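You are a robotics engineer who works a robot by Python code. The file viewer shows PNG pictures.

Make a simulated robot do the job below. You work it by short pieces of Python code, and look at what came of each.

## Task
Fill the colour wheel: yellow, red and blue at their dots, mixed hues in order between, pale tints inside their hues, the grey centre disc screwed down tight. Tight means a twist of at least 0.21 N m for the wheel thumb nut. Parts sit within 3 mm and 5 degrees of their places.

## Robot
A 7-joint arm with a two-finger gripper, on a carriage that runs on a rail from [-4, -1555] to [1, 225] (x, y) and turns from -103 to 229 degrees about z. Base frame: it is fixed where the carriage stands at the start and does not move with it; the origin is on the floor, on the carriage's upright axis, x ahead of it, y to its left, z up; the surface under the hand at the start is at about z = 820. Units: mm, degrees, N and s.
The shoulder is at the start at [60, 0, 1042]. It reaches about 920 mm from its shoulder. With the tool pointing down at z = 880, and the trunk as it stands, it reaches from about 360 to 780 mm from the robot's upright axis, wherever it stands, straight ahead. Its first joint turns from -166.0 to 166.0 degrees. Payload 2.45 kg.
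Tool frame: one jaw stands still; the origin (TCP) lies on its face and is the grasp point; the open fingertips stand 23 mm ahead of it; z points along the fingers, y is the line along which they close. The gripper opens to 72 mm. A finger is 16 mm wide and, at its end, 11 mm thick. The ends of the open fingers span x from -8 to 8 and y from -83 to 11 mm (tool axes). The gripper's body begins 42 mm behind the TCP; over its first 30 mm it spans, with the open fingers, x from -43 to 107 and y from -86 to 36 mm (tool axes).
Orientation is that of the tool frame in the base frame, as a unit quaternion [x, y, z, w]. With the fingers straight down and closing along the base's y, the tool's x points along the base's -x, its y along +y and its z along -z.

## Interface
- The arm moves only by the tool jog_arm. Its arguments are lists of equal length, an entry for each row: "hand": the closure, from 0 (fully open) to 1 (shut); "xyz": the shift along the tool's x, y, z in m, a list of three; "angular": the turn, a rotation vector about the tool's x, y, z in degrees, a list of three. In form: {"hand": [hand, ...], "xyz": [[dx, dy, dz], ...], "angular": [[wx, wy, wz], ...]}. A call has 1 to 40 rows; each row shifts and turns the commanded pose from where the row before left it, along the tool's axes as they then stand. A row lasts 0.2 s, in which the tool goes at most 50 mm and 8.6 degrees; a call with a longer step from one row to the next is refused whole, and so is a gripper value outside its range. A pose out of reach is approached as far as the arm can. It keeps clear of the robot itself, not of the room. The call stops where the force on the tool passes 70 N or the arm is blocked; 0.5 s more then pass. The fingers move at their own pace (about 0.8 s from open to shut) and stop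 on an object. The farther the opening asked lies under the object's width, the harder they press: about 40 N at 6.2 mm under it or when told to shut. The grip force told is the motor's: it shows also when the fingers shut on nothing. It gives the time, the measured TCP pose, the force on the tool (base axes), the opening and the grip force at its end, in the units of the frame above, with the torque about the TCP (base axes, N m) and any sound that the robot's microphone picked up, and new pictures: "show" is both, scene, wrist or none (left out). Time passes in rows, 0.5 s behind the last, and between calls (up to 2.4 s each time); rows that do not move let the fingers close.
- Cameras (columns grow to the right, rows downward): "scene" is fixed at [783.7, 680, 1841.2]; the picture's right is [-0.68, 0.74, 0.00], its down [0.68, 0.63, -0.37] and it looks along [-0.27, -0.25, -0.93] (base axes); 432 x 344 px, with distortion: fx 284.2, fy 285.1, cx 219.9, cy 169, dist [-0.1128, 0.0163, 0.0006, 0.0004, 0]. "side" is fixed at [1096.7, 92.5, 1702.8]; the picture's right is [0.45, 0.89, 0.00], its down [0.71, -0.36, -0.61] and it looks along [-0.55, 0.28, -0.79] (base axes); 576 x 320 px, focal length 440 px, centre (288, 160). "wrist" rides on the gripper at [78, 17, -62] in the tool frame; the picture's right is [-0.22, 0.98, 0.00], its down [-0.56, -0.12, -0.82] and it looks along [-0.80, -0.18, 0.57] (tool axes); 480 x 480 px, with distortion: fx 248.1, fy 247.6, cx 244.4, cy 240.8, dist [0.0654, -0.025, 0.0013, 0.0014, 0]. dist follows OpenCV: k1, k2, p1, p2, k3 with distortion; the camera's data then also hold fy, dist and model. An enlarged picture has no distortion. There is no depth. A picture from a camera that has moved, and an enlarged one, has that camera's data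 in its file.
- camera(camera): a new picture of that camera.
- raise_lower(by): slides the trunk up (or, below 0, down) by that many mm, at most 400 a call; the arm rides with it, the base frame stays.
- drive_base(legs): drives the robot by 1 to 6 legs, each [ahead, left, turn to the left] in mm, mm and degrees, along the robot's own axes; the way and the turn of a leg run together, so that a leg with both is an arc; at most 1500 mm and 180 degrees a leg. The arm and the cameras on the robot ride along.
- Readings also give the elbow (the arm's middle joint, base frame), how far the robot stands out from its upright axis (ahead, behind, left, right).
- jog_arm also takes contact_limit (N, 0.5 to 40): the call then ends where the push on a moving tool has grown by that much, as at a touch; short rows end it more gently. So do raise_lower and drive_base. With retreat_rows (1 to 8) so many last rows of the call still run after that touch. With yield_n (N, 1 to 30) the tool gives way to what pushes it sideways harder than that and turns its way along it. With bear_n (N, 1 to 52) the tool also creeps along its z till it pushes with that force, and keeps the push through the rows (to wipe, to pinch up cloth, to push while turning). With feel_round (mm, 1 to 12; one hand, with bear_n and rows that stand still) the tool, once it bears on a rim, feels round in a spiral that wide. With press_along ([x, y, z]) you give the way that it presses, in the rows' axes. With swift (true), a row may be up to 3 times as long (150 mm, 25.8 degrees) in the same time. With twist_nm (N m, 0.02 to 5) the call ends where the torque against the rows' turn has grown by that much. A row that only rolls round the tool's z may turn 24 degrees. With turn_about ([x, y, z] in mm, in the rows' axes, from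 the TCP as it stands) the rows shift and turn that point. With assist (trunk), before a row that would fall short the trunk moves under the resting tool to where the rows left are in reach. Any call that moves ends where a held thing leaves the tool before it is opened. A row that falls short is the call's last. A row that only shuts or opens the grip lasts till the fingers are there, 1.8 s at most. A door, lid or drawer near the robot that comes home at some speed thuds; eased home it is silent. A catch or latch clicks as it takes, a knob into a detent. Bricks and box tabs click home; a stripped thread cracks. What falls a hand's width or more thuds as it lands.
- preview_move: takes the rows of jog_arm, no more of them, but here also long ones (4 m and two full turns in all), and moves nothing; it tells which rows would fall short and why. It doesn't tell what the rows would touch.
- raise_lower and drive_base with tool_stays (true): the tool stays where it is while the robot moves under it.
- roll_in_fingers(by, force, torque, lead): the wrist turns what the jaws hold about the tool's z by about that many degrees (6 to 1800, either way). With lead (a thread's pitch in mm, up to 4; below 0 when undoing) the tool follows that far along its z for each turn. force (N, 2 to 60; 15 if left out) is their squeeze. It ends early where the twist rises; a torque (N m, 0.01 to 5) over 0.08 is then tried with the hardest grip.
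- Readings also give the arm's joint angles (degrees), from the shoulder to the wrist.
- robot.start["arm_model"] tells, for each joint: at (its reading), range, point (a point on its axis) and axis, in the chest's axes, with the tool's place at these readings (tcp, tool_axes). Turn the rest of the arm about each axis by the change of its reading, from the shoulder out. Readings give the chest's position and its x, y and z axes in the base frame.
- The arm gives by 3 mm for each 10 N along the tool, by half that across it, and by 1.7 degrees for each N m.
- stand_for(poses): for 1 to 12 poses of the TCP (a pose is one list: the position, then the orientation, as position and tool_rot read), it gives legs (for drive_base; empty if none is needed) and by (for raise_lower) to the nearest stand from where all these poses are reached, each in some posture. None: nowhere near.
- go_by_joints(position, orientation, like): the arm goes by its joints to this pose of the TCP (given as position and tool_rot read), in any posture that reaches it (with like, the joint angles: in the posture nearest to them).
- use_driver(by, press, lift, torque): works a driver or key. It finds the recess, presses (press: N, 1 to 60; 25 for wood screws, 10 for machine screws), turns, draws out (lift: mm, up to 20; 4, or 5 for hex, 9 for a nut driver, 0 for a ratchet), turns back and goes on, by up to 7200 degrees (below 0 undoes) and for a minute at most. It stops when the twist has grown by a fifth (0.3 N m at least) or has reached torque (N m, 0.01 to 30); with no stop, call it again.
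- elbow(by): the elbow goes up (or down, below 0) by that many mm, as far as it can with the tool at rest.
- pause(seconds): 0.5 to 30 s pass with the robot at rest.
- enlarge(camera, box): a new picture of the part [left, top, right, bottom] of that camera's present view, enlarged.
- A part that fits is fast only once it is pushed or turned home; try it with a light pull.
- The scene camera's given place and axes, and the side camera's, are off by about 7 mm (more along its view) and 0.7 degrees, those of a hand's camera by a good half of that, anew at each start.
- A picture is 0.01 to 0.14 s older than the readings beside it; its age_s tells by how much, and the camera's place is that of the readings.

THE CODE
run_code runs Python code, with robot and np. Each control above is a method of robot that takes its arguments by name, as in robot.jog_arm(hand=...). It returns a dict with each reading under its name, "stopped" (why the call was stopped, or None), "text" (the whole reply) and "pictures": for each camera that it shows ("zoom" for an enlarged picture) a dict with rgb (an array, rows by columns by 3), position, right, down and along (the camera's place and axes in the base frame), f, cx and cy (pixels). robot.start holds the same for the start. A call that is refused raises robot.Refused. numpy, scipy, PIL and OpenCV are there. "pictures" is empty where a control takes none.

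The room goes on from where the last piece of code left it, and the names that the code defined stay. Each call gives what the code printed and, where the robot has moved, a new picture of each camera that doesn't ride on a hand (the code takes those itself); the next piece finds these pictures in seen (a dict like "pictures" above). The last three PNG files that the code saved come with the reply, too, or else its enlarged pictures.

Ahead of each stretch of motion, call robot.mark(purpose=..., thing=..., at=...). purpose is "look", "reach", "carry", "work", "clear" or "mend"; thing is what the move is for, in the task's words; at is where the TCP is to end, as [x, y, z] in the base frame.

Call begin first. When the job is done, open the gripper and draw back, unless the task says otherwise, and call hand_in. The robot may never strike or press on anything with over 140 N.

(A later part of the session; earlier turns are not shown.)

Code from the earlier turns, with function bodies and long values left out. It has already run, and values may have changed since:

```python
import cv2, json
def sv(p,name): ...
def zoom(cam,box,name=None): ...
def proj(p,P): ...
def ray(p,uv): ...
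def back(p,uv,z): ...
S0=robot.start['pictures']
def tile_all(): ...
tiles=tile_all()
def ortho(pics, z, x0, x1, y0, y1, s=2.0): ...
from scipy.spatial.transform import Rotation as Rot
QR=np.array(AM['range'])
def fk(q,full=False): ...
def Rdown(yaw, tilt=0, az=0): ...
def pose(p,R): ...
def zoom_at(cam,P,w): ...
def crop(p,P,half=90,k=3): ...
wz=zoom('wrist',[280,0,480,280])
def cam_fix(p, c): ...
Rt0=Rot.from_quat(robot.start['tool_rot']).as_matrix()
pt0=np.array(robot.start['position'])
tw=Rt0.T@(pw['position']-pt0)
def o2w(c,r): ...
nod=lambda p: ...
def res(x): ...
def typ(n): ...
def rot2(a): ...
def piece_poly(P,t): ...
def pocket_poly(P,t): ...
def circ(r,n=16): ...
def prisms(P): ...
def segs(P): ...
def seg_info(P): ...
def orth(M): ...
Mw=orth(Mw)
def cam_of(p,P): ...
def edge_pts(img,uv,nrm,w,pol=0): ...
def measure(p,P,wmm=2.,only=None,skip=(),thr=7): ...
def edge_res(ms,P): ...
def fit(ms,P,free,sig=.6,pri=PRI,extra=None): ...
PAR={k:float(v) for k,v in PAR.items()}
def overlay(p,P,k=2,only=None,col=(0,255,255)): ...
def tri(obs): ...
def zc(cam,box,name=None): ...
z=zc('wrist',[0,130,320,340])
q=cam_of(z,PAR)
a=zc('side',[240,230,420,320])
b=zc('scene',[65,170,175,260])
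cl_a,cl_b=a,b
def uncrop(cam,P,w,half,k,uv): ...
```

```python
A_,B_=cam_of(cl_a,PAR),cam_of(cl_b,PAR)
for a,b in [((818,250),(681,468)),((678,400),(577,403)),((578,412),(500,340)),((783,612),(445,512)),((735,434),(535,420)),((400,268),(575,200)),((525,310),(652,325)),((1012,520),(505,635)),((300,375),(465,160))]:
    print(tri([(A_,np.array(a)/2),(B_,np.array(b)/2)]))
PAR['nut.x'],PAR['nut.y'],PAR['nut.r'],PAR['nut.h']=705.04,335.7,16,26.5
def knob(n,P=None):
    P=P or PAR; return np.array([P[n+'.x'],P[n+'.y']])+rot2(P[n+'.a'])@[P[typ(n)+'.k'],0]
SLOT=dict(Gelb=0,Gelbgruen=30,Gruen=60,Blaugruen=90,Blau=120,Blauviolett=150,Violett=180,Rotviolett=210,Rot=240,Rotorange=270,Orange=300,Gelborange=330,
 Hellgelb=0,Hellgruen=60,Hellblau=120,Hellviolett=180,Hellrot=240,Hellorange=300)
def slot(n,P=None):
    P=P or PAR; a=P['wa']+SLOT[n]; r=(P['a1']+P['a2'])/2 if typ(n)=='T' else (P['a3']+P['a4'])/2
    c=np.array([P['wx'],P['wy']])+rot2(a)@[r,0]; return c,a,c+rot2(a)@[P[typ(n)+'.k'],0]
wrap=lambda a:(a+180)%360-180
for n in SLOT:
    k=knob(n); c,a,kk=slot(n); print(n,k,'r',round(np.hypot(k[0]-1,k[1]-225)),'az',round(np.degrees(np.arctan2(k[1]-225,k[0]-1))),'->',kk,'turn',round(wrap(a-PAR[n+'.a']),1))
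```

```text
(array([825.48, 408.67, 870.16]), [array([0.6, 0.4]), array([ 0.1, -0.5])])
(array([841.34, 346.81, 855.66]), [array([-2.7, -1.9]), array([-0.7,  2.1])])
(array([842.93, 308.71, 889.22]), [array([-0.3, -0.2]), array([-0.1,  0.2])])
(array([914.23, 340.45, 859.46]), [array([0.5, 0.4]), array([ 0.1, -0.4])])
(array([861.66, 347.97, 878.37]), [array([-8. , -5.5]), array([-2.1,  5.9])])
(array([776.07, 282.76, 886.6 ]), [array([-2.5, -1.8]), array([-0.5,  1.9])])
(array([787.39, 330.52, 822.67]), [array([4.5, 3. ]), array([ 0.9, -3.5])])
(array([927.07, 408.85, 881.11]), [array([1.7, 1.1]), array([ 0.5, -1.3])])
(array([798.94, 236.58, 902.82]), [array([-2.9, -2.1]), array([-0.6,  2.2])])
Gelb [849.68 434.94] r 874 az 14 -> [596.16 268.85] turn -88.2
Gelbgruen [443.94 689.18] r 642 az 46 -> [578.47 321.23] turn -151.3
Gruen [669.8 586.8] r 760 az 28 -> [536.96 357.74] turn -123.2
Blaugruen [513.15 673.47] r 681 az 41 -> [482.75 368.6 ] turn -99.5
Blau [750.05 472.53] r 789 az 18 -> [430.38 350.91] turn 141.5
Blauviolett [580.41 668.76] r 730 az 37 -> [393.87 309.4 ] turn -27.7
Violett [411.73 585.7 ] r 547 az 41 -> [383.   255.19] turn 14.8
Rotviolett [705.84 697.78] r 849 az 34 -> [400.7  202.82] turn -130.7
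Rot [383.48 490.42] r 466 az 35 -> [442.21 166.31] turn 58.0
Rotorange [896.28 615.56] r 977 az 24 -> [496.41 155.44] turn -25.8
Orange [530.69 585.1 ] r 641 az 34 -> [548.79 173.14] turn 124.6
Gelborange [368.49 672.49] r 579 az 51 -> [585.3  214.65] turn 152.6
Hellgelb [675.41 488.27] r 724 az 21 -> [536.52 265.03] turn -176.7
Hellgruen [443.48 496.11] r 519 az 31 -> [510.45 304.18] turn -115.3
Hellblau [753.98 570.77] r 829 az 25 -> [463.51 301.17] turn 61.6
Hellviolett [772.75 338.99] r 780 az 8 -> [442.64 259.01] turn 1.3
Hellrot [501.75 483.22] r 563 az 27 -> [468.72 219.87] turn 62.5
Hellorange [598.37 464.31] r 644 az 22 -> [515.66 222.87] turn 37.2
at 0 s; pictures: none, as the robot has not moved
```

```python
def ik(p,R,qi,base=(1,225,24,1042.7),w3=0.02,iters=60,lim=True):
    Rb=Rot.from_euler('z',base[2],degrees=True).as_matrix(); pl=Rb.T@(np.asarray(p)-[base[0],base[1],base[3]]); Rl=Rb.T@R; q=np.array(qi,float)
    for it in range(iters):
        pp,Rt,pts,axs=fk(q,True); e=np.r_[pl-pp,200*Rot.from_matrix(Rl@Rt.T).as_rotvec()]
        J=np.r_[np.cross(axs,pp-pts).T,200*axs.T]
        Ji=J.T@np.linalg.inv(J@J.T+25*np.eye(6)); g=np.zeros(7); g[2]=-w3*np.radians(q[2])
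        dq=np.degrees(Ji@e+(np.eye(7)-Ji@J)@g); dq*=min(1,10/max(1e-9,abs(dq).max())); q+=dq
        if lim: q=np.clip(q,QR[:,0],QR[:,1])
        else: q[3]=max(q[3],12)
        if np.linalg.norm(e)<.05 and it>3: break
    return q,np.linalg.norm(e)
ZT=PAR['zt']; KH=PAR['th']+PAR['hk']
def grasp_pose(kxy,ztop,R,depth=15.,gap=7.5):
    # tool pose whose pads hold the knob head; head centre sits `depth`-2 from the finger tips
    return np.r_[kxy,ztop-2.5]-R[:,2]*(23-depth+2.5)+R[:,1]*gap
def RZ(a): return Rot.from_euler('z',a,degrees=True).as_matrix()
for n,tl in [('Gelb',28),('Rotviolett',20),('Hellblau',14),('Blau',5),('Rotorange',70)]:
    k=knob(n); az=np.degrees(np.arctan2(k[1]-249,k[0]-56)); c,a,kk=slot(n); d=wrap(a-PAR[n+'.a'])
    base=(1,225,24,1042.7 if n!='Rotorange' else 940)
    for nm,qi in [('A',[24-az,70,0,30,-20,70,160]),('B',[24-az,70,0,30,-160,-70,20])]:
        R=Rdown(az+180,tl,az); p=grasp_pose(k,ZT+KH,R,12); q,e=ik(p,R,qi,base,w3=.3,lim=False); print(n,nm,'pick',q.round(0),round(e,1))
        if n=='Rotorange': continue
        for dd in (d,d-360*np.sign(d)):
            qq=q.copy()
            for s in np.linspace(0,1,20):
                R2=RZ(dd*s)@R; qq,e=ik(grasp_pose(k+(kk-k)*s,ZT+KH+13,R2,12),R2,qq,base,w3=.3,lim=False,iters=15)
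            print('    turn',round(dd),qq.round(0),round(e,1))
```

```text
Gelb A pick [ 12.  78.   2.  31. -15.  50. 167.] 0.0
    turn -88 [ 11.  47.  -2. 103. -57.  45. 293.] 0.0
    turn 272 [ 12.  47.   0. 103. -60.  46. -66.] 0.0
Gelb B pick [  11.   78.   -1.   31. -165.  -50.   12.] 0.0
    turn -88 [  10.   47.   -3.  103. -214.  -45.  136.] 0.0
    turn 272 [  15.   99.  -16.   12. -103. -180. -183.] 218.9
Rotviolett A pick [-10.  76.   1.  32. -17.  60. 163.] 0.0
    turn -131 [ 15.  34.  -6. 137. -59.  24. 325.] 0.0
    turn 229 [ 15.  34.  -7. 137. -59.  23. -35.] 0.0
Rotviolett B pick [ -10.   76.   -1.   32. -163.  -60.   15.] 0.0
    turn -131 [  15.   34.   -7.  137. -227.  -23.  156.] 0.0
    turn 229 [  16.   34.   -6.  137. -228.  -24. -202.] 0.0
Hellblau A pick [ -0.  75.   0.  33. -19.  67. 161.] 0.0
    turn 62 [ 29.  37.   7. 125.  23.  23.  61.] 0.0
    turn -298 [ 22.  36.  -2. 125.  35.  27. 409.] 0.0
Hellblau B pick [  -0.   75.   -0.   33. -161.  -67.   18.] 0.0
    turn 62 [  29.   37.    7.  125. -144.  -24. -108.] 0.0
    turn -298 [  23.   36.   -1.  125. -133.  -26.  243.] 0.0
Blau A pick [  7.  72.  -0.  40. -20.  74. 159.] 0.0
    turn 142 [ 13.  35.   5. 126.  -6.  26.  28.] 0.0
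    turn -218 [  6.  35.  -5. 126.   7.  27. 375.] 0.0
Blau B pick [   7.   72.    0.   40. -159.  -74.   20.] 0.0
    turn 142 [  13.   35.    5.  126. -173.  -26. -138.] 0.0
    turn -218 [   6.   35.   -5.  126. -159.  -27.  209.] 0.0
Rotorange A pick [  2.  85.   4.  15.  -7.  12. 177.] 0.0
Rotorange B pick [   1.   85.   -1.   15. -172.  -12.   -1.] 0.0
at 0 s; pictures: none, as the robot has not moved
```

```python
from scipy.spatial.transform import Slerp
from scipy.interpolate import CubicSpline
ST={}
def upd(r):
    ST.update(p=np.array(r['position'],float),R=Rot.from_quat(r['tool_rot']).as_matrix(),q=np.array(r['joint angles']),r=r)
    b=r['robot x, y, heading']; ST['base']=(b[0],b[1],b[2],r['chest position'][2]); return r
def brief(r):
    print('t',r['time_s'],'pos',r['position'],'F',r['contact_force'],'T',r['torque'],'w',r['width'],'ff',r['finger_force'],'q',r['joint angles'],'chest',r['chest position'],'stop:',r['stopped'], r.get('sound',''))
upd(robot.start)
for n,tl,az in [('Gelb',30,-12),('Gelb',31,-16),('Gelb',33,-20)]:
    k=knob(n); c,a,kk=slot(n); d=wrap(a-PAR[n+'.a']); R=Rdown(az+180,tl,az); p=grasp_pose(k,ZT+KH,R,12)
    q,e=ik(p,R,[10,70,0,30,-40,60,-160],w3=.3,lim=False); print(q.round(0),e)
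    for s in np.linspace(0,1,20):
        R2=RZ(d*s)@R; q,e=ik(grasp_pose(k+(kk-k)*s,ZT+KH+13,R2,12),R2,q,w3=.3,lim=False,iters=15)
    print('   ',q.round(0),e)
robot.mark(purpose='reach',thing='yellow piece',at=[843,429,862])
r=upd(robot.drive_base(legs=[[0,225,0],[0,0,24]])); print(r['text'])
```

```text
[   9.   78.    2.   30.  -36.   54. -155.] 0.005015621795846652
    [ 12.  51.  -1.  93. -51.  63. -60.] 0.0005989876886662933
[   8.   79.    1.   30.  -38.   55. -150.] 0.0022619945484729106
    [ 12.  52.  -1.  91. -51.  67. -59.] 0.0004486143895674524
[   6.   79.   -1.   31.  -40.   54. -143.] 0.006976636493121317
    [ 11.  53.  -0.  88. -52.  72. -58.] 0.0002947994151465455
time_s: 3.0
position: [309.0, 416.5, 1071.7]
tool_rot: [-0.205, 0.979, 0.0, 0.0]
contact_force: [-0.4, 0.3, -0.1]
torque: [0.01, 0.0, 0.0]
width: 71.7
finger_force: 0.0
joint angles: [-9.8, 1.0, 1.2, 132.1, -14.5, 54.6, -3.5]
elbow: [90.9, 268.5, 1446.7]
trunk travel left (down, up): [-525.0, 65.0]
robot x, y, heading: [3.3, 218.7, 23.8]
stands out: [419.0, 911.0, 248.0, 1863.0]
chest position: [1.1, 217.2, 1042.0]
chest axes: [[0.9162, 0.4007, 0.0], [-0.4007, 0.9162, 0.0], [0.0, 0.0, 1.0]]
at 3 s; pictures: scene, side
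```

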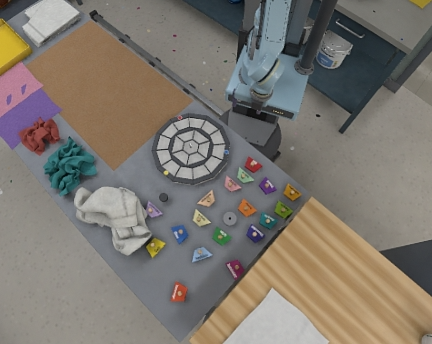

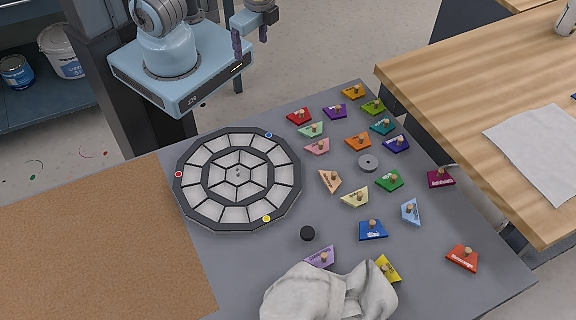

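```python
WP=[]   # wrist pictures for calibration
def wshot(box=None,keep=True):
    z=robot.camera(camera='wrist')['pictures']['wrist'] if box is None else zoom('wrist',box)
    z['cam']='wrist'; z['tcp']=ST['p'].copy(); z['R']=ST['R'].copy(); z['q']=ST['q'].copy(); z['t']=ST['r']['time_s']; z['width']=ST['r']['width']
    M=orth(np.c_[z['right'],z['down'],z['along']]); z['Rc']=M@Mw.T; z['pc']=z['position']-z['Rc']@tw
    if keep: WP.append(z)
    return z
w=wshot(); print(w['pc'],w['tcp'],Rot.from_matrix(w['Rc']@w['R'].T).as_rotvec(degrees=True))
sv(overlay(w,PAR,2),'a.png')
def make_rows(Ps,Rs,Hs,p0=None,R0=None):
    p=ST['p'] if p0 is None else p0; R=ST['R'] if R0 is None else R0; xyz=[];ang=[]
    for P_,R_ in zip(Ps,Rs):
        xyz.append((R.T@(P_-p)/1000).tolist()); ang.append(Rot.from_matrix(R.T@R_).as_rotvec(degrees=True).tolist()); p,R=P_,R_
    return dict(hand=[float(np.clip(h,0,1)) for h in Hs],xyz=xyz,angular=ang)
def smooth(s): s=np.clip(s,0,1); return s*s*(3-2*s)
def bez(C,s):
    from math import comb
    n=len(C)-1; return sum(comb(n,i)*(s**i*(1-s)**(n-i))[:,None]*np.asarray(C[i],float) for i in range(n+1))
def timed(P,Rs,vmax=46,wmax=8.3,v0=14,v1=8,acc=14):
    # resample a dense path into rows, easing in and out
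    ds=np.linalg.norm(np.diff(P,axis=0),axis=1); RR=Rot.from_matrix(Rs); dth=np.degrees((RR[:-1].inv()*RR[1:]).magnitude())
    s=np.r_[0,np.cumsum(ds)]; sm=(s[1:]+s[:-1])/2
    v=np.minimum(vmax,np.minimum(np.sqrt(v0**2+2*acc*sm),np.sqrt(v1**2+2*acc*.7*(s[-1]-sm))))
    T=np.r_[0,np.cumsum(np.maximum(ds/v,dth/wmax)+1e-9)]; n=max(1,int(np.ceil(T[-1]))); tt=np.linspace(0,T[-1],n+1)[1:]
    tt[-1]=T[-1]
    return np.c_[[np.interp(tt,T,P[:,i]) for i in range(3)]].T,Slerp(T,RR)(tt).as_matrix()
def decomp(R):
    # yaw, tilt vector (horizontal rotvec)
    z=R[:,2]; ax=np.cross([0,0,-1],z); sn=np.linalg.norm(ax); tv=ax/max(sn,1e-9)*np.arctan2(sn,-z[2])
    R0=Rot.from_rotvec(-tv).as_matrix()@R; return np.degrees(np.arctan2(-R0[1,0],-R0[0,0])),tv
def rpath(R0,R1,dyaw,u):
    y0,t0=decomp(R0); y1,t1=decomp(R1); d=dyaw+wrap(y1-y0-dyaw)
    a0=RZ(-y0)@t0; a1=RZ(-y1)@t1   # tilt in the turning frame
    return np.array([RZ(y0+d*x)@Rot.from_rotvec(a0+(a1-a0)*x).as_matrix()@Rdown(0) for x in u])
def arc(p0,R0,p1,R1,dyaw,h0=60,h1=60,n0=(0,0,1),n1=(0,0,1),lead=12,tail=8,**kw):
    s=np.linspace(0,1,400); n0=np.array(n0,float); n1=np.array(n1,float)
    P=bez([p0,p0+n0*h0*.7,p0+n0*h0*1.2,p1+n1*h1*1.2,p1+n1*h1*.7,p1],s)
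    L=np.r_[0,np.cumsum(np.linalg.norm(np.diff(P,axis=0),axis=1))]
    x=np.clip((L-lead)/(L[-1]-lead-tail),0,1); u=.75*x+.25*smooth(x)
    return timed(P,rpath(R0,R1,dyaw,u),**kw)
def sim(Ps,Rs,q=None,base=None):
    q=ST['q'] if q is None else q; Q=[];E=[]
    for P_,R_ in zip(Ps,Rs):
        q,e=ik(P_,R_,q,base or ST['base'],w3=.05,lim=False,iters=12); Q.append(q.copy()); E.append(e)
    return np.array(Q),np.array(E)
HAND=lambda w:1-w/72.
Rg=Rdown(-14+180,31,-14); pg=grasp_pose(knob('Gelb'),ZT+KH,Rg,12,9.)
ph=pg+np.array([0,0,1])*25-Rg[:,2]*25
s=np.linspace(0,1,300); P=bez([ST['p'],ST['p']+[200,0,-30],ph-Rg[:,2]*110,ph],s)
L=np.r_[0,np.cumsum(np.linalg.norm(np.diff(P,axis=0),axis=1))]; u=np.clip(L/(L[-1]-15),0,1)
Ps,Rs=timed(P,rpath(ST['R'],Rg,142,u)); Q,E=sim(Ps,Rs); print(len(Ps),ph); print(np.c_[Ps,Q,E].round(0))
rows=make_rows(Ps,Rs,np.linspace(0,HAND(26),len(Ps))); print(robot.preview_move(**rows)['text'])
```

```text
[ 308.69  415.18 1070.36] [ 309.   416.5 1071.7] [ 0.    0.03 -0.07]
20 [828.26 431.   908.03]
[[ 329.  417. 1069.   -9.    4.    0.  130.  -15.   56.  -11.    0.]
 [ 358.  417. 1064.   -7.    8.   -0.  125.  -16.   58.  -22.    0.]
 [ 387.  418. 1060.   -5.   12.   -0.  121.  -18.   61.  -31.    0.]
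 [ 416.  419. 1055.   -4.   16.   -0.  116.  -20.   63.  -40.    0.]
 [ 445.  420. 1050.   -2.   20.    0.  110.  -23.   66.  -48.    0.]
 [ 474.  421. 1045.   -1.   24.    1.  105.  -27.   69.  -56.    0.]
 [ 504.  422. 1040.   -0.   27.    1.  100.  -30.   71.  -64.    0.]
 [ 533.  424. 1034.    0.   31.    2.   95.  -34.   73.  -71.    0.]
 [ 562.  426. 1028.    1.   35.    2.   89.  -37.   74.  -79.    0.]
 [ 590.  427. 1022.    1.   38.    2.   84.  -40.   75.  -86.    0.]
 [ 619.  429. 1015.    1.   41.    2.   79.  -43.   75.  -93.    0.]
 [ 648.  430. 1007.    2.   45.    3.   75.  -45.   74. -100.    0.]
 [ 676.  432.  999.    3.   48.    3.   70.  -47.   72. -106.    0.]
 [ 704.  433.  989.    3.   51.    4.   65.  -48.   70. -113.    0.]
 [ 732.  434.  978.    4.   55.    4.   61.  -49.   67. -119.    0.]
 [ 759.  435.  966.    5.   58.    5.   56.  -50.   64. -126.    0.]
 [ 784.  435.  951.    7.   62.    7.   51.  -50.   60. -133.    0.]
 [ 807.  434.  934.    8.   65.    8.   47.  -49.   56. -140.    0.]
 [ 821.  432.  918.    9.   68.    9.   44.  -48.   52. -144.    0.]
 [ 828.  431.  908.    9.   70.    9.   41.  -47.   53. -146.    0.]]
every row is in reach
at 3 s; pictures: scene, side, a.png
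```

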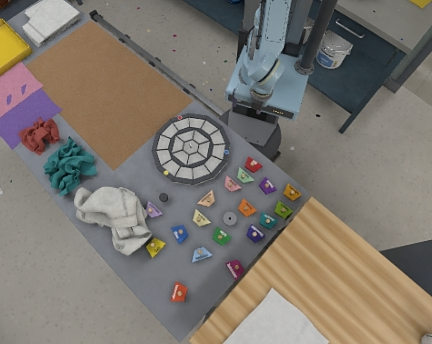

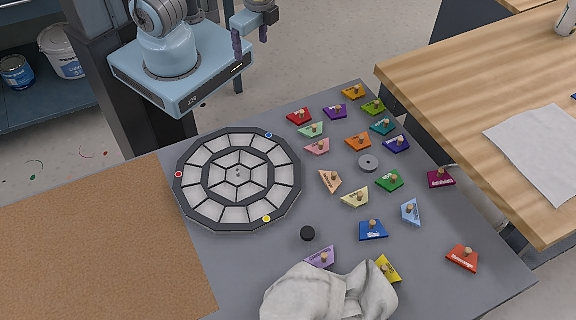

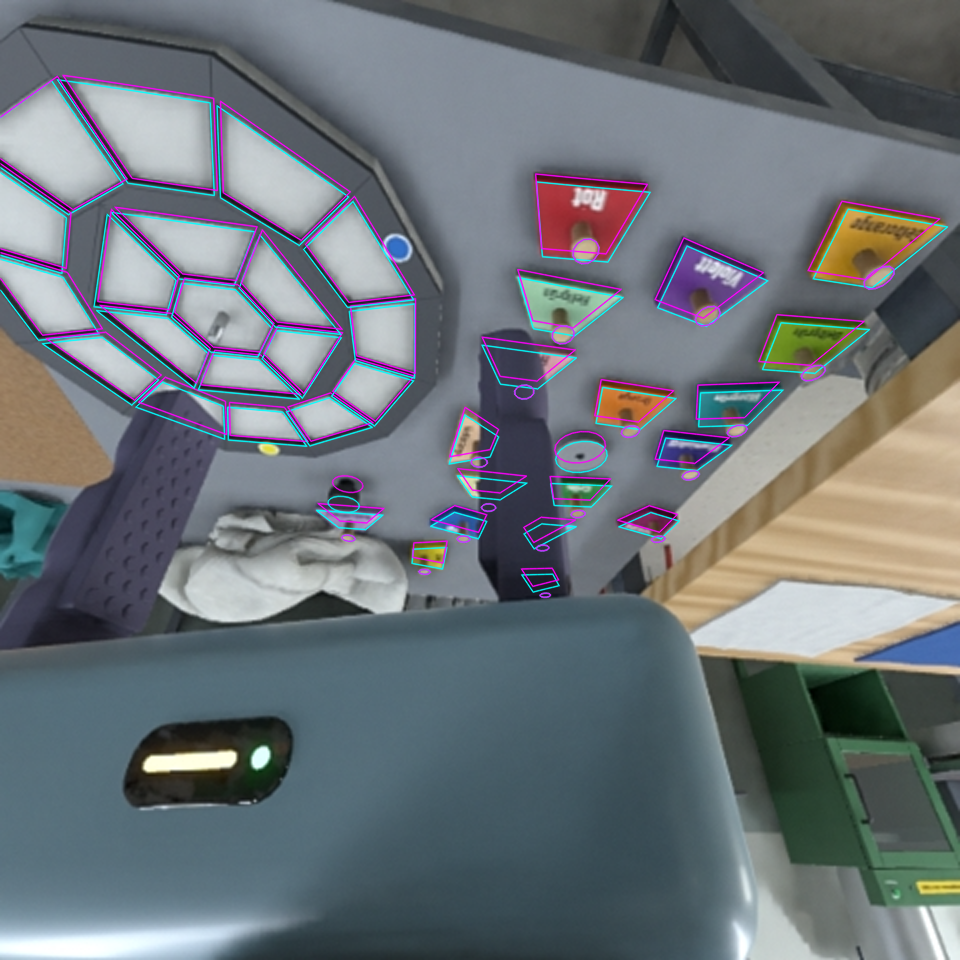

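```python
CMD={}
def run(Ps,Rs,Hs,base=None,quiet=False,**kw):
    p0,R0=(ST['p'],ST['R']) if base is None else base
    rows=make_rows(Ps,Rs,Hs,p0,R0); r=upd(robot.jog_arm(**rows,**kw)); CMD.update(p=np.array(Ps[-1]),R=np.array(Rs[-1]),h=Hs[-1])
    if not quiet: brief(r); print('   err',(ST['p']-Ps[-1]).round(2),Rot.from_matrix(ST['R']@Rs[-1].T).as_rotvec(degrees=True).round(2))
    return r
wa=wshot([0,0,260,260]); wb=wshot([220,40,480,300])
r=run(Ps,Rs,np.linspace(0,HAND(26),len(Ps))); print(r['text'])
w=wshot(); print(w['pc'],w['tcp']); sv(overlay(w,PAR,2),'a.png')
```

```text
t 7.4 pos [826.1, 430.8, 908.7] F [-0.1, -1.2, -0.1] T [-0.01, -0.02, 0.01] w 25.4 ff 0.0 q [10.6, 71.1, 14.0, 39.6, -53.4, 55.3, -145.2] chest [0.9, 217.2, 1042.0] stop: None 
   err [-2.16 -0.2   0.67] [-0.1  -0.09  0.14]
time_s: 7.4
position: [826.1, 430.8, 908.7]
tool_rot: [0.956, -0.116, 0.266, 0.033]
contact_force: [-0.1, -1.2, -0.1]
torque: [-0.01, -0.02, 0.01]
width: 25.4
finger_force: 0.0
joint angles: [10.6, 71.1, 14.0, 39.6, -53.4, 55.3, -145.2]
elbow: [438.8, 339.1, 1138.4]
joints allow a turn about the tool's z of: [350.0, -30.0]
trunk travel left (down, up): [-525.0, 65.0]
robot x, y, heading: [3.3, 218.7, 23.8]
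stands out: [888.0, 912.0, 248.0, 1863.0]
chest position: [0.9, 217.2, 1042.0]
chest axes: [[0.9161, 0.4011, 0.0002], [-0.4011, 0.9161, 0.0], [-0.0002, -0.0001, 1.0]]
[830.25 428.61 909.75] [826.1 430.8 908.7]
at 7 s; pictures: scene, side, a.png
```

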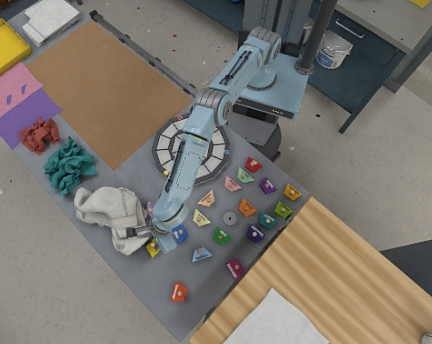

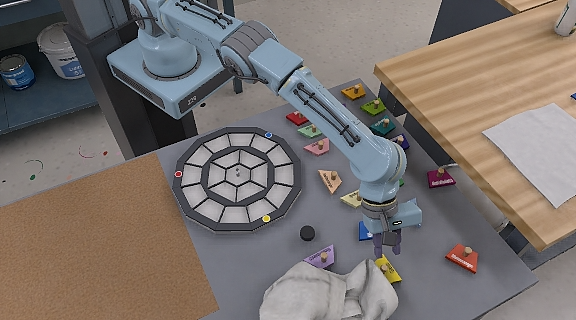

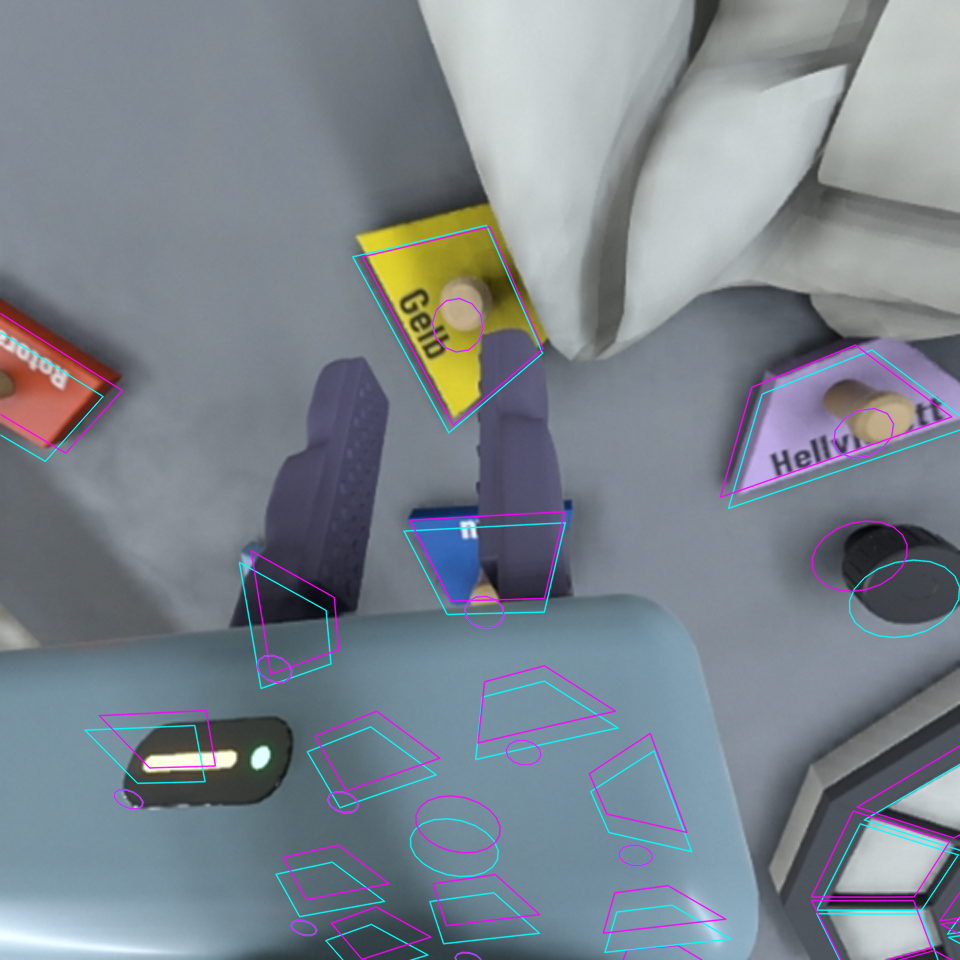

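```python
wz.update(tcp=pt0,R=Rt0,q=np.array(robot.start['joint angles']))
for z in [wz,WP[0],WP[-1]]:
    M=orth(np.c_[z['right'],z['down'],z['along']])
    print('cam in tool',z['R'].T@(z['position']-z['tcp']),'rot',Rot.from_matrix(z['R'].T@M@Mw.T).as_rotvec(degrees=True), 'base resid',z['position']-z['tcp']-z['R']@[78,17,-62])
def fkb(r):
    p,R=fk(np.array(r['joint angles'])); C=np.array(r['chest axes']).T; return C@p+r['chest position'],C@R
print(fkb(ST['r'])[0],ST['p'])
for i in range(3):
    z=robot.camera(camera='wrist')['pictures']['wrist']; print(z['position'],z['along'],z['age_s'])
```

```text
cam in tool [ 75.8  17.4 -64.7] rot [0. 0. 0.] base resid [2.2 0.4 2.7]
cam in tool [ 76.56  16.39 -63.4 ] rot [-0.02  0.03  0.07] base resid [1.57 0.02 1.4 ]
cam in tool [ 80.33  18.51 -63.15] rot [-0.05 -0.08  0.02] base resid [ 1.   -1.8   2.19]
[827.49 429.69 908.95] [826.1 430.8 908.7]
[ 856.8  404.3 1004.3] [-0.34  0.27 -0.9 ] 0.038
[ 856.8  404.3 1004.3] [-0.34  0.27 -0.9 ] 0.038
[ 856.8  404.3 1004.3] [-0.34  0.27 -0.9 ] 0.038
at 7 s; pictures: none, as the robot has not moved
```

```python
def tool_mask(z,width,held=None):
    # False where the gripper hides the scene (tool-frame boxes, grown a little)
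    q=dict(z); q['position']=tw; q['right'],q['down'],q['along']=Mw.T
    H,W=z['rgb'].shape[:2]; m=np.ones((H,W),np.uint8)
    def box(x0,x1,y0,y1,z0,z1):
        X=np.array([[x,y,zz] for x in np.linspace(x0,x1,3) for y in np.linspace(y0,y1,5) for zz in np.linspace(z0,z1,5)]); X=X[(X-tw)@Mw[:,2]>15]
        uv=proj(q,X); cv2.fillConvexPoly(m,cv2.convexHull(uv.clip(-5000,5000).astype(np.int32)),0)
    box(-10,10,-2,13.5,-45,25); box(-10,10,-width-14,-width+2,0,25); box(-12,12,-width-18,-width+2,-45,5)
    X=np.array([[21,y,-39.] for y in np.linspace(-90,38,12)]+[[21,y,-100.] for y in np.linspace(38,-90,12)]); 
    uv=proj(q,X[:12]); poly=np.vstack([uv,[[uv[-1,0]+.3*(H-uv[-1,1]),H+3000*0],[uv[0,0]-3000,H+10],[uv[0,0]-3000,uv[0,1]]]])
    cv2.fillPoly(m,[poly.clip(-5000,5000).astype(np.int32)],0)
    return m.astype(bool)
def view_fit(zs,P,only=None,skip=(),ws=(6,3,1.2),init=None,sig=(6,.8),vid=0):
    Q=dict(P); keys=[f'v{vid}.{i}' for i in range(6)]; pri={k:(0,sig[i>2]) for i,k in enumerate(keys)}
    for i,k in enumerate(keys): Q[k]=0. if init is None else init[i]
    for z in zs: z['id']=vid
    for wmm in ws:
        ms=[m for m in (measure(z,Q,wmm,only,skip) for z in zs) if m]
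        Q,sd=fit(ms,Q,keys,sig=.6*max(1,wmm),pri=pri)
    e=np.concatenate(edge_res(ms,Q)); return Q,np.array([Q[k] for k in keys]),np.array([sd[k] for k in keys]),len(e),np.median(abs(e))
PAR['nut.h']=26.5
wz['width']=71.7
VIEWS={0:[wz],1:WP[0:3],2:[WP[3],wshot([130,60,330,260]),wshot([280,130,480,330])]}
for v,zs in VIEWS.items():
    for z in zs: z['mask']=tool_mask(z,z['width'])
    Q,c,sd,n,e=view_fit(zs,PAR,skip=['nut'],vid=v,init=[5,-3,0,0,0,0] if v==2 else None); print(v,c,sd,n,e)
    q=cam_of(zs[0],Q); print('   true-given',q['position']-zs[0]['position'],'in tool',zs[0]['R'].T@(q['position']-zs[0]['tcp']))
    for i in range(6): PAR[f'v{v}.{i}']=c[i]
im=overlay(WP[3],PAR,2); mk=cv2.resize(WP[3]['mask'].astype(np.uint8),None,fx=2,fy=2,interpolation=0)==0; im[mk]=im[mk]//2+60; sv(im,'a.png')
```

```text
0 [ 1.    0.02  0.3   0.08  0.13 -0.04] [0.53 0.71 0.69 0.12 0.1  0.05] 385 0.08859257552964181
   true-given [1.36 1.42 0.34] in tool [ 74.44  18.82 -65.04]
1 [0.55 0.51 0.98 0.02 0.06 0.02] [0.25 0.33 0.27 0.04 0.05 0.03] 1510 0.09855220527381006
   true-given [0.32 1.94 1.02] in tool [ 75.48  18.04 -64.42]
2 [ 5.5  -0.37  3.5   0.06 -0.08 -0.21] [1.82 2.04 1.28 0.57 0.36 0.17] 38 0.2174507253790365
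   true-given [ 4.84 -1.65  3.35] in tool [ 86.42  18.96 -63.38]
at 7 s; pictures: a.png
```

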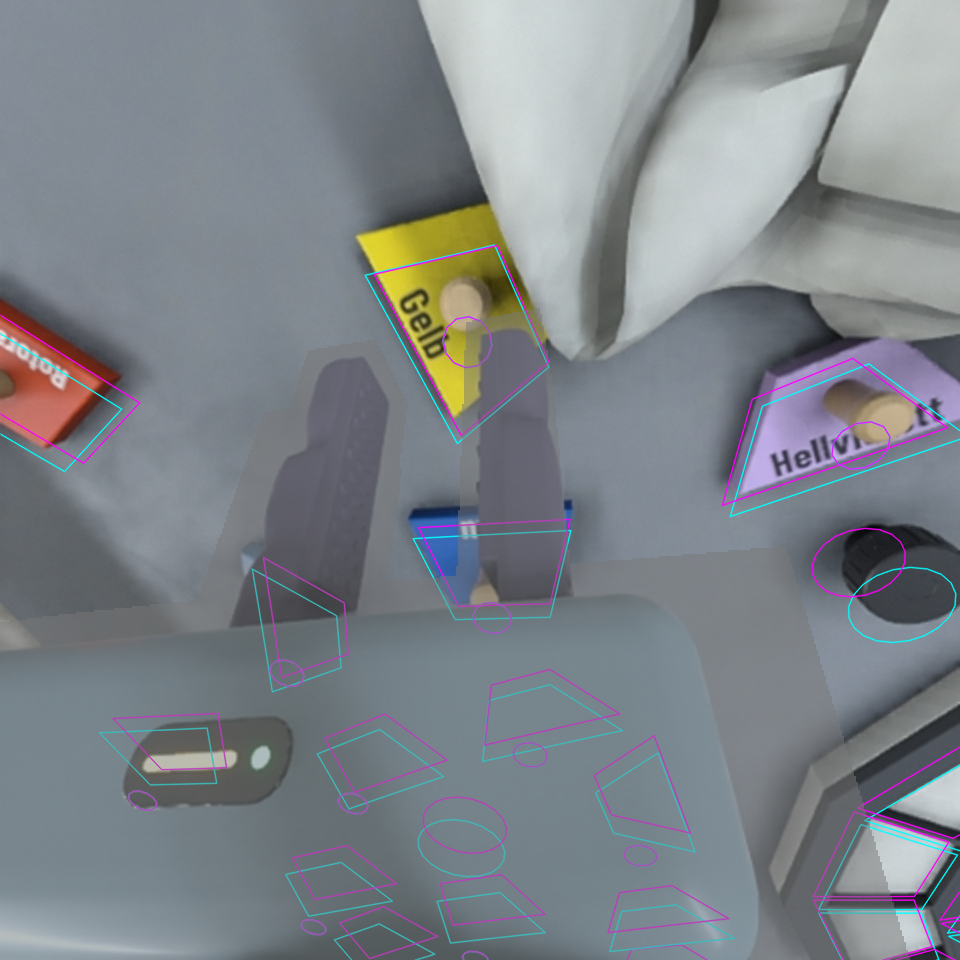

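```python
v=2; zs=VIEWS[2]
Q,c,sd,n,e=view_fit(zs,PAR,skip=['nut'],vid=v,init=[-6,3,-2,0,0,0],ws=(4,3,2,1.2)); print(v,c,sd,n,e)
q=cam_of(zs[0],Q); print('   true-given',q['position']-zs[0]['position'],'in tool',zs[0]['R'].T@(q['position']-zs[0]['tcp']))
for i in range(6): PAR[f'v{v}.{i}']=c[i]
sv(overlay(WP[3],PAR,2),'a.png'); sv(overlay(zs[1],PAR,2),'b.png')
```

```text
2 [-4.21  4.3  -1.17  0.13  0.09 -0.04] [0.29 0.63 0.26 0.19 0.09 0.05] 154 0.1592811791177992
   true-given [-4.87  3.02 -1.32] in tool [ 74.98  16.74 -64.84]
at 7 s; pictures: a.png, b.png
```

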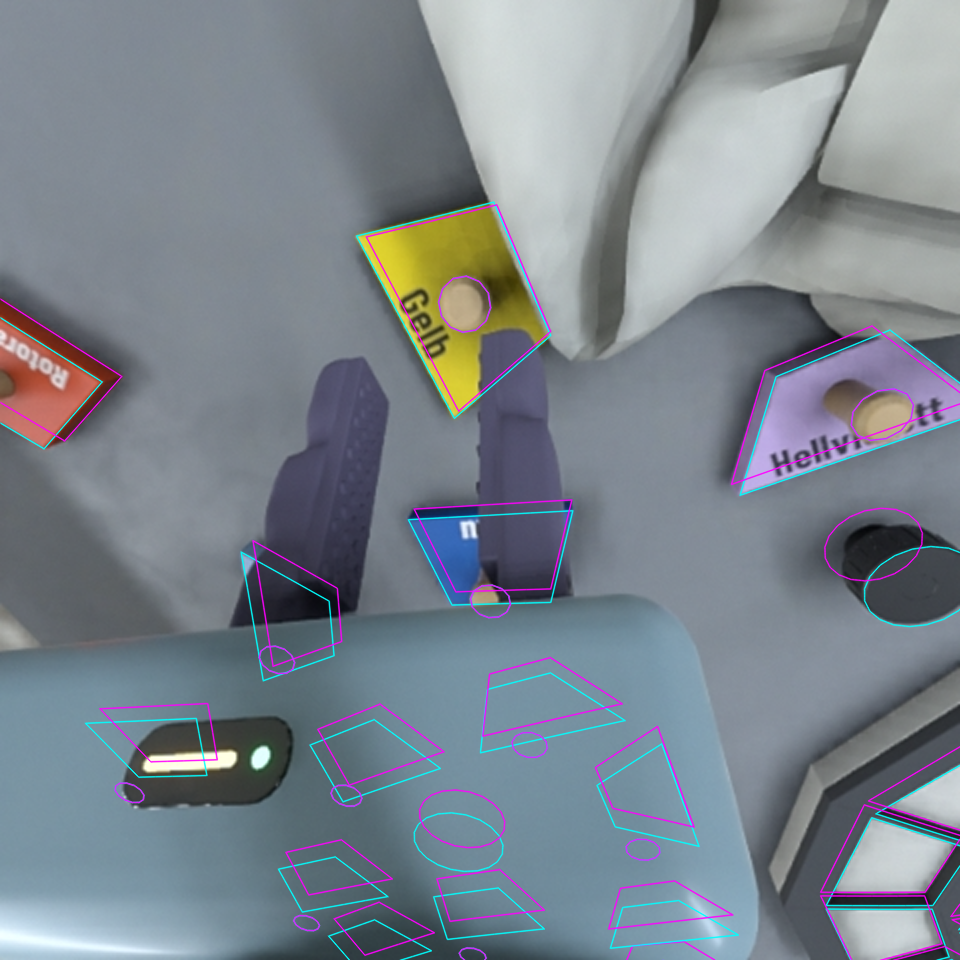

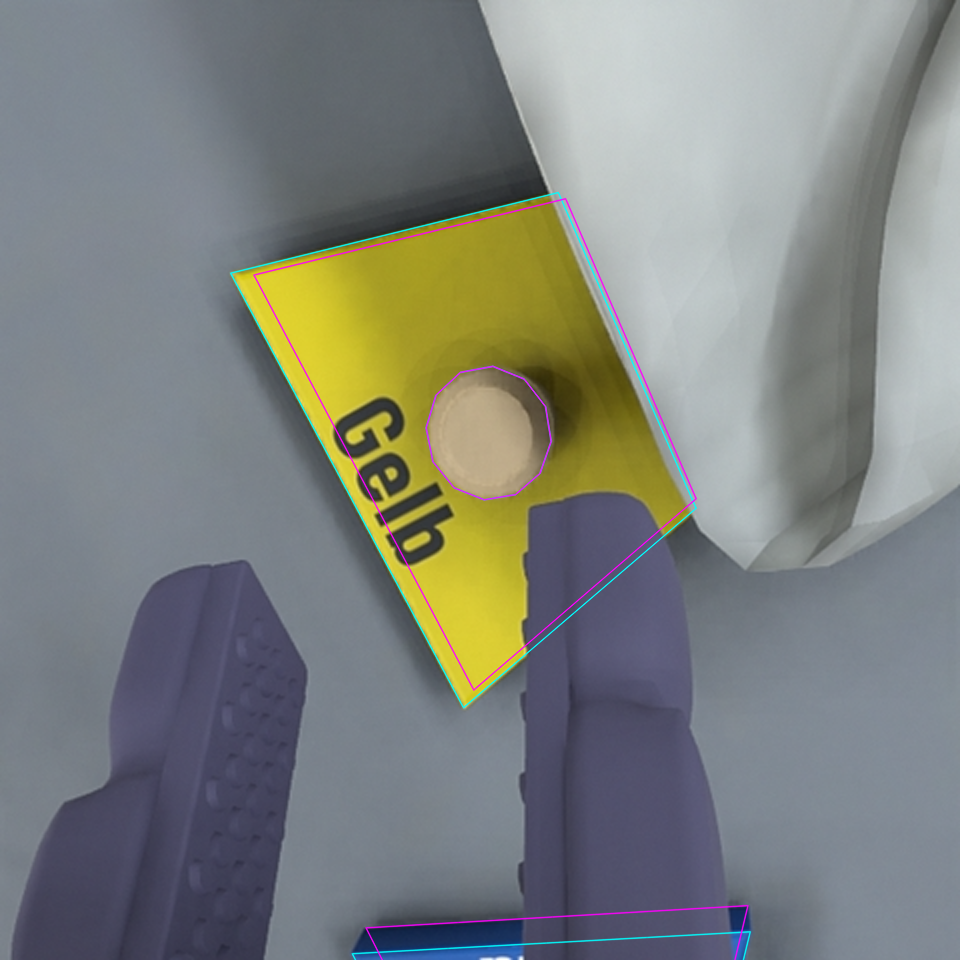

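```python
tw=np.array([75.2,17.6,-64.7])
def wshot(box=None,keep=False):
    z=robot.camera(camera='wrist')['pictures']['wrist'] if box is None else zoom('wrist',box)
    z['cam']='wrist'; z['tcp']=ST['p'].copy(); z['q']=ST['q'].copy(); z['t']=ST['r']['time_s']; z['width']=ST['r']['width']
    M=orth(np.c_[z['right'],z['down'],z['along']]); z['R']=M@Mw.T; z['given']=z['position'].copy(); z['position']=z['tcp']+z['R']@tw
    z['mask']=tool_mask(z,z['width']); return z
for i in range(6): PAR[f'wrist.{i}']=0. if i<3 else PAR[f'wrist.{i}']
for v,zs in VIEWS.items():
    for z in zs:
        M=orth(np.c_[z['right'],z['down'],z['along']]); z['R']=M@Mw.T; z['given']=z['position'].copy(); z['position']=z['tcp']+z['R']@tw
    Q,c,sd,n,e=view_fit(zs,PAR,skip=['nut'],vid=v,ws=(3,2,1.2),sig=(1.5,.15)); print(v,c,sd,n,e)
    for i in range(6): PAR[f'v{v}.{i}']=c[i]
def tool_true(z,P):
    q=cam_of(z,P); M=np.c_[q['right'],q['down'],q['along']]
    c=np.array([P[f'wrist.{i}'] for i in range(6)]); R=M@(Rot.from_rotvec(np.radians(c[3:])).as_matrix()@Mw).T
    return q['position']-R@(tw+c[:3]),R
pt,Rt=tool_true(VIEWS[2][0],PAR); print(pt,ST['p'])
pg=grasp_pose(knob('Gelb'),ZT+KH,Rg,13,8.7)
s=np.linspace(0,1,100); P=bez([pt,pg-Rg[:,2]*30,pg-Rg[:,2]*15,pg],s)
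Ps,Rs=timed(P,rpath(Rt,Rg,0,s),vmax=6,v0=5,v1=3)
robot.mark(purpose='reach',thing='yellow piece',at=pg.tolist())
r=run(Ps,Rs,[HAND(25)]*len(Ps),base=(pt,Rt),contact_limit=5); print(len(Ps))
w=wshot([130,60,330,260]); sv(overlay(w,PAR,2),'a.png')
```

```text
0 [ 0.5   1.38  0.13  0.06  0.07 -0.04] [0.41 0.52 0.59 0.09 0.08 0.05] 390 0.09957953352003354
1 [-0.45  0.21 -0.3   0.02  0.06  0.02] [0.24 0.31 0.27 0.03 0.05 0.03] 1510 0.09787454300497672
2 [-0.27  1.17  0.08  0.04  0.05 -0.03] [0.26 0.42 0.26 0.12 0.08 0.05] 138 0.1856759241592017
[825.76 432.05 908.82] [826.1 430.8 908.7]
t 9.8 pos [843.2, 427.9, 859.3] F [0.0, 0.1, -0.2] T [-0.04, 0.0, -0.04] w 25.4 ff 0.0 q [10.0, 80.5, 14.4, 26.8, -52.8, 57.8, -150.0] chest [1.1, 217.3, 1042.0] stop: None 
   err [ 1.87 -0.16 -1.45] [-0.06  0.05  0.04]
9
at 10 s; pictures: scene, side, a.png
```

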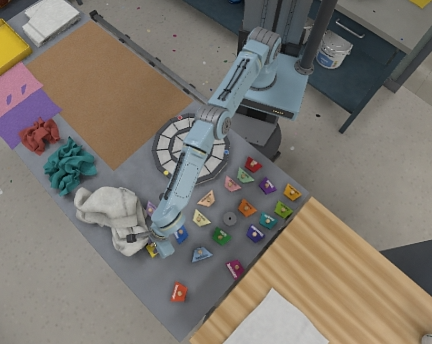

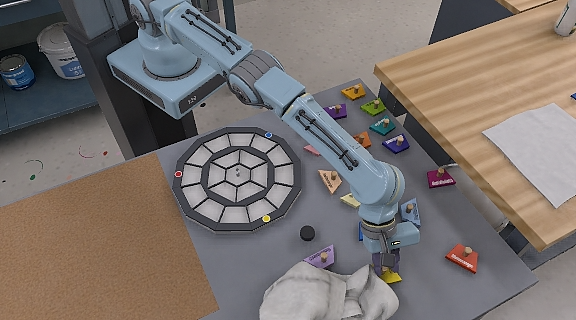

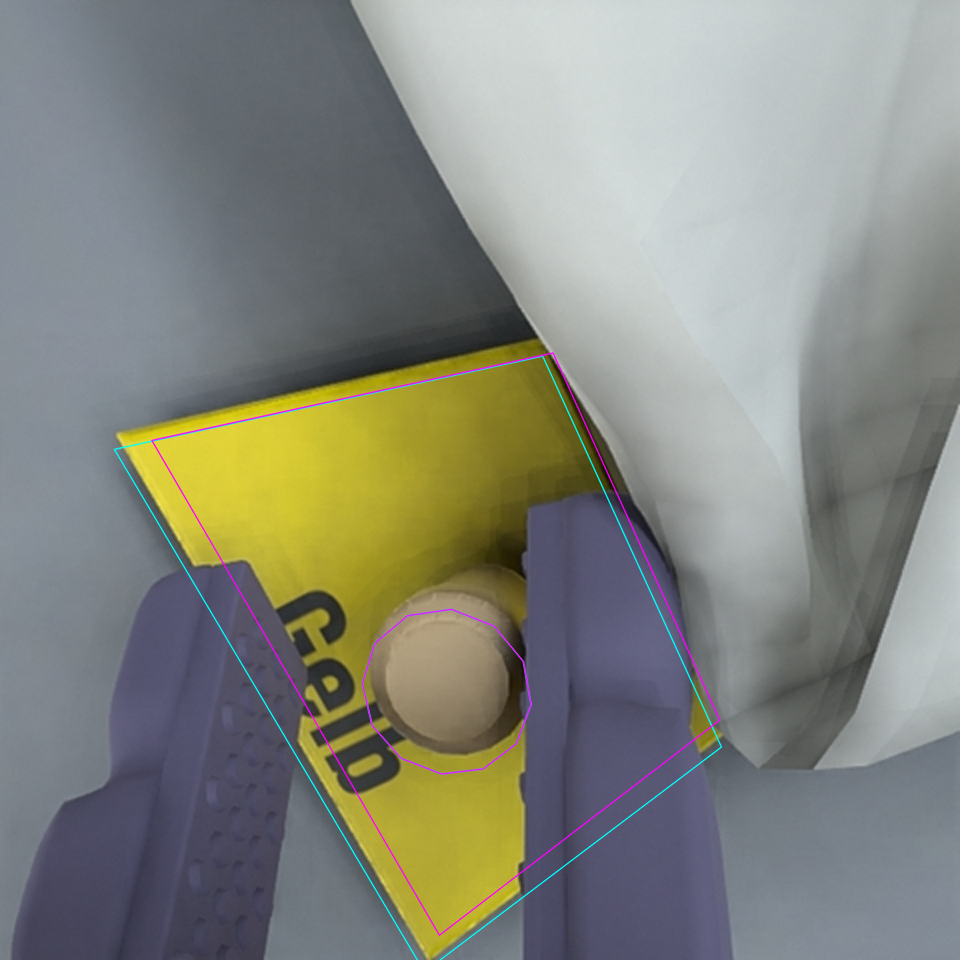

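```python
Q,c,sd,n,e=view_fit([w,wshot()],PAR,skip=['nut'],vid=3,ws=(3,2,1.),sig=(1.5,.12)); print(c,sd,n,e)
pt,Rt=tool_true(w,Q); print('true',pt,'target',pg,'knob in tool',Rt.T@(np.r_[knob('Gelb'),ZT+KH-2.5]-pt))
robot.mark(purpose='reach',thing='yellow piece',at=pg.tolist())
r=upd(robot.jog_arm(hand=[HAND(11)],xyz=[[0,0,0]],angular=[[0,0,0]])); brief(r)
w2=wshot([130,100,330,300]); w2['id']=3; sv(overlay(w2,Q,2),'a.png')
```

```text
[-1.29  1.03  0.21 -0.02  0.03 -0.03] [0.26 0.31 0.36 0.11 0.11 0.11] 43 0.26484163253371273
true [841.87 428.91 859.52] target [841.33 428.06 860.75] knob in tool [ 0.41 -7.74 11.28]
t 10.9 pos [843.2, 428.0, 859.6] F [0.8, 0.2, 0.0] T [0.03, 0.04, 0.03] w 13.6 ff 15.8 q [10.0, 80.5, 14.4, 26.9, -52.8, 57.7, -150.0] chest [1.1, 217.2, 1042.0] stop: None
at 11 s; pictures: scene, side, a.png
```

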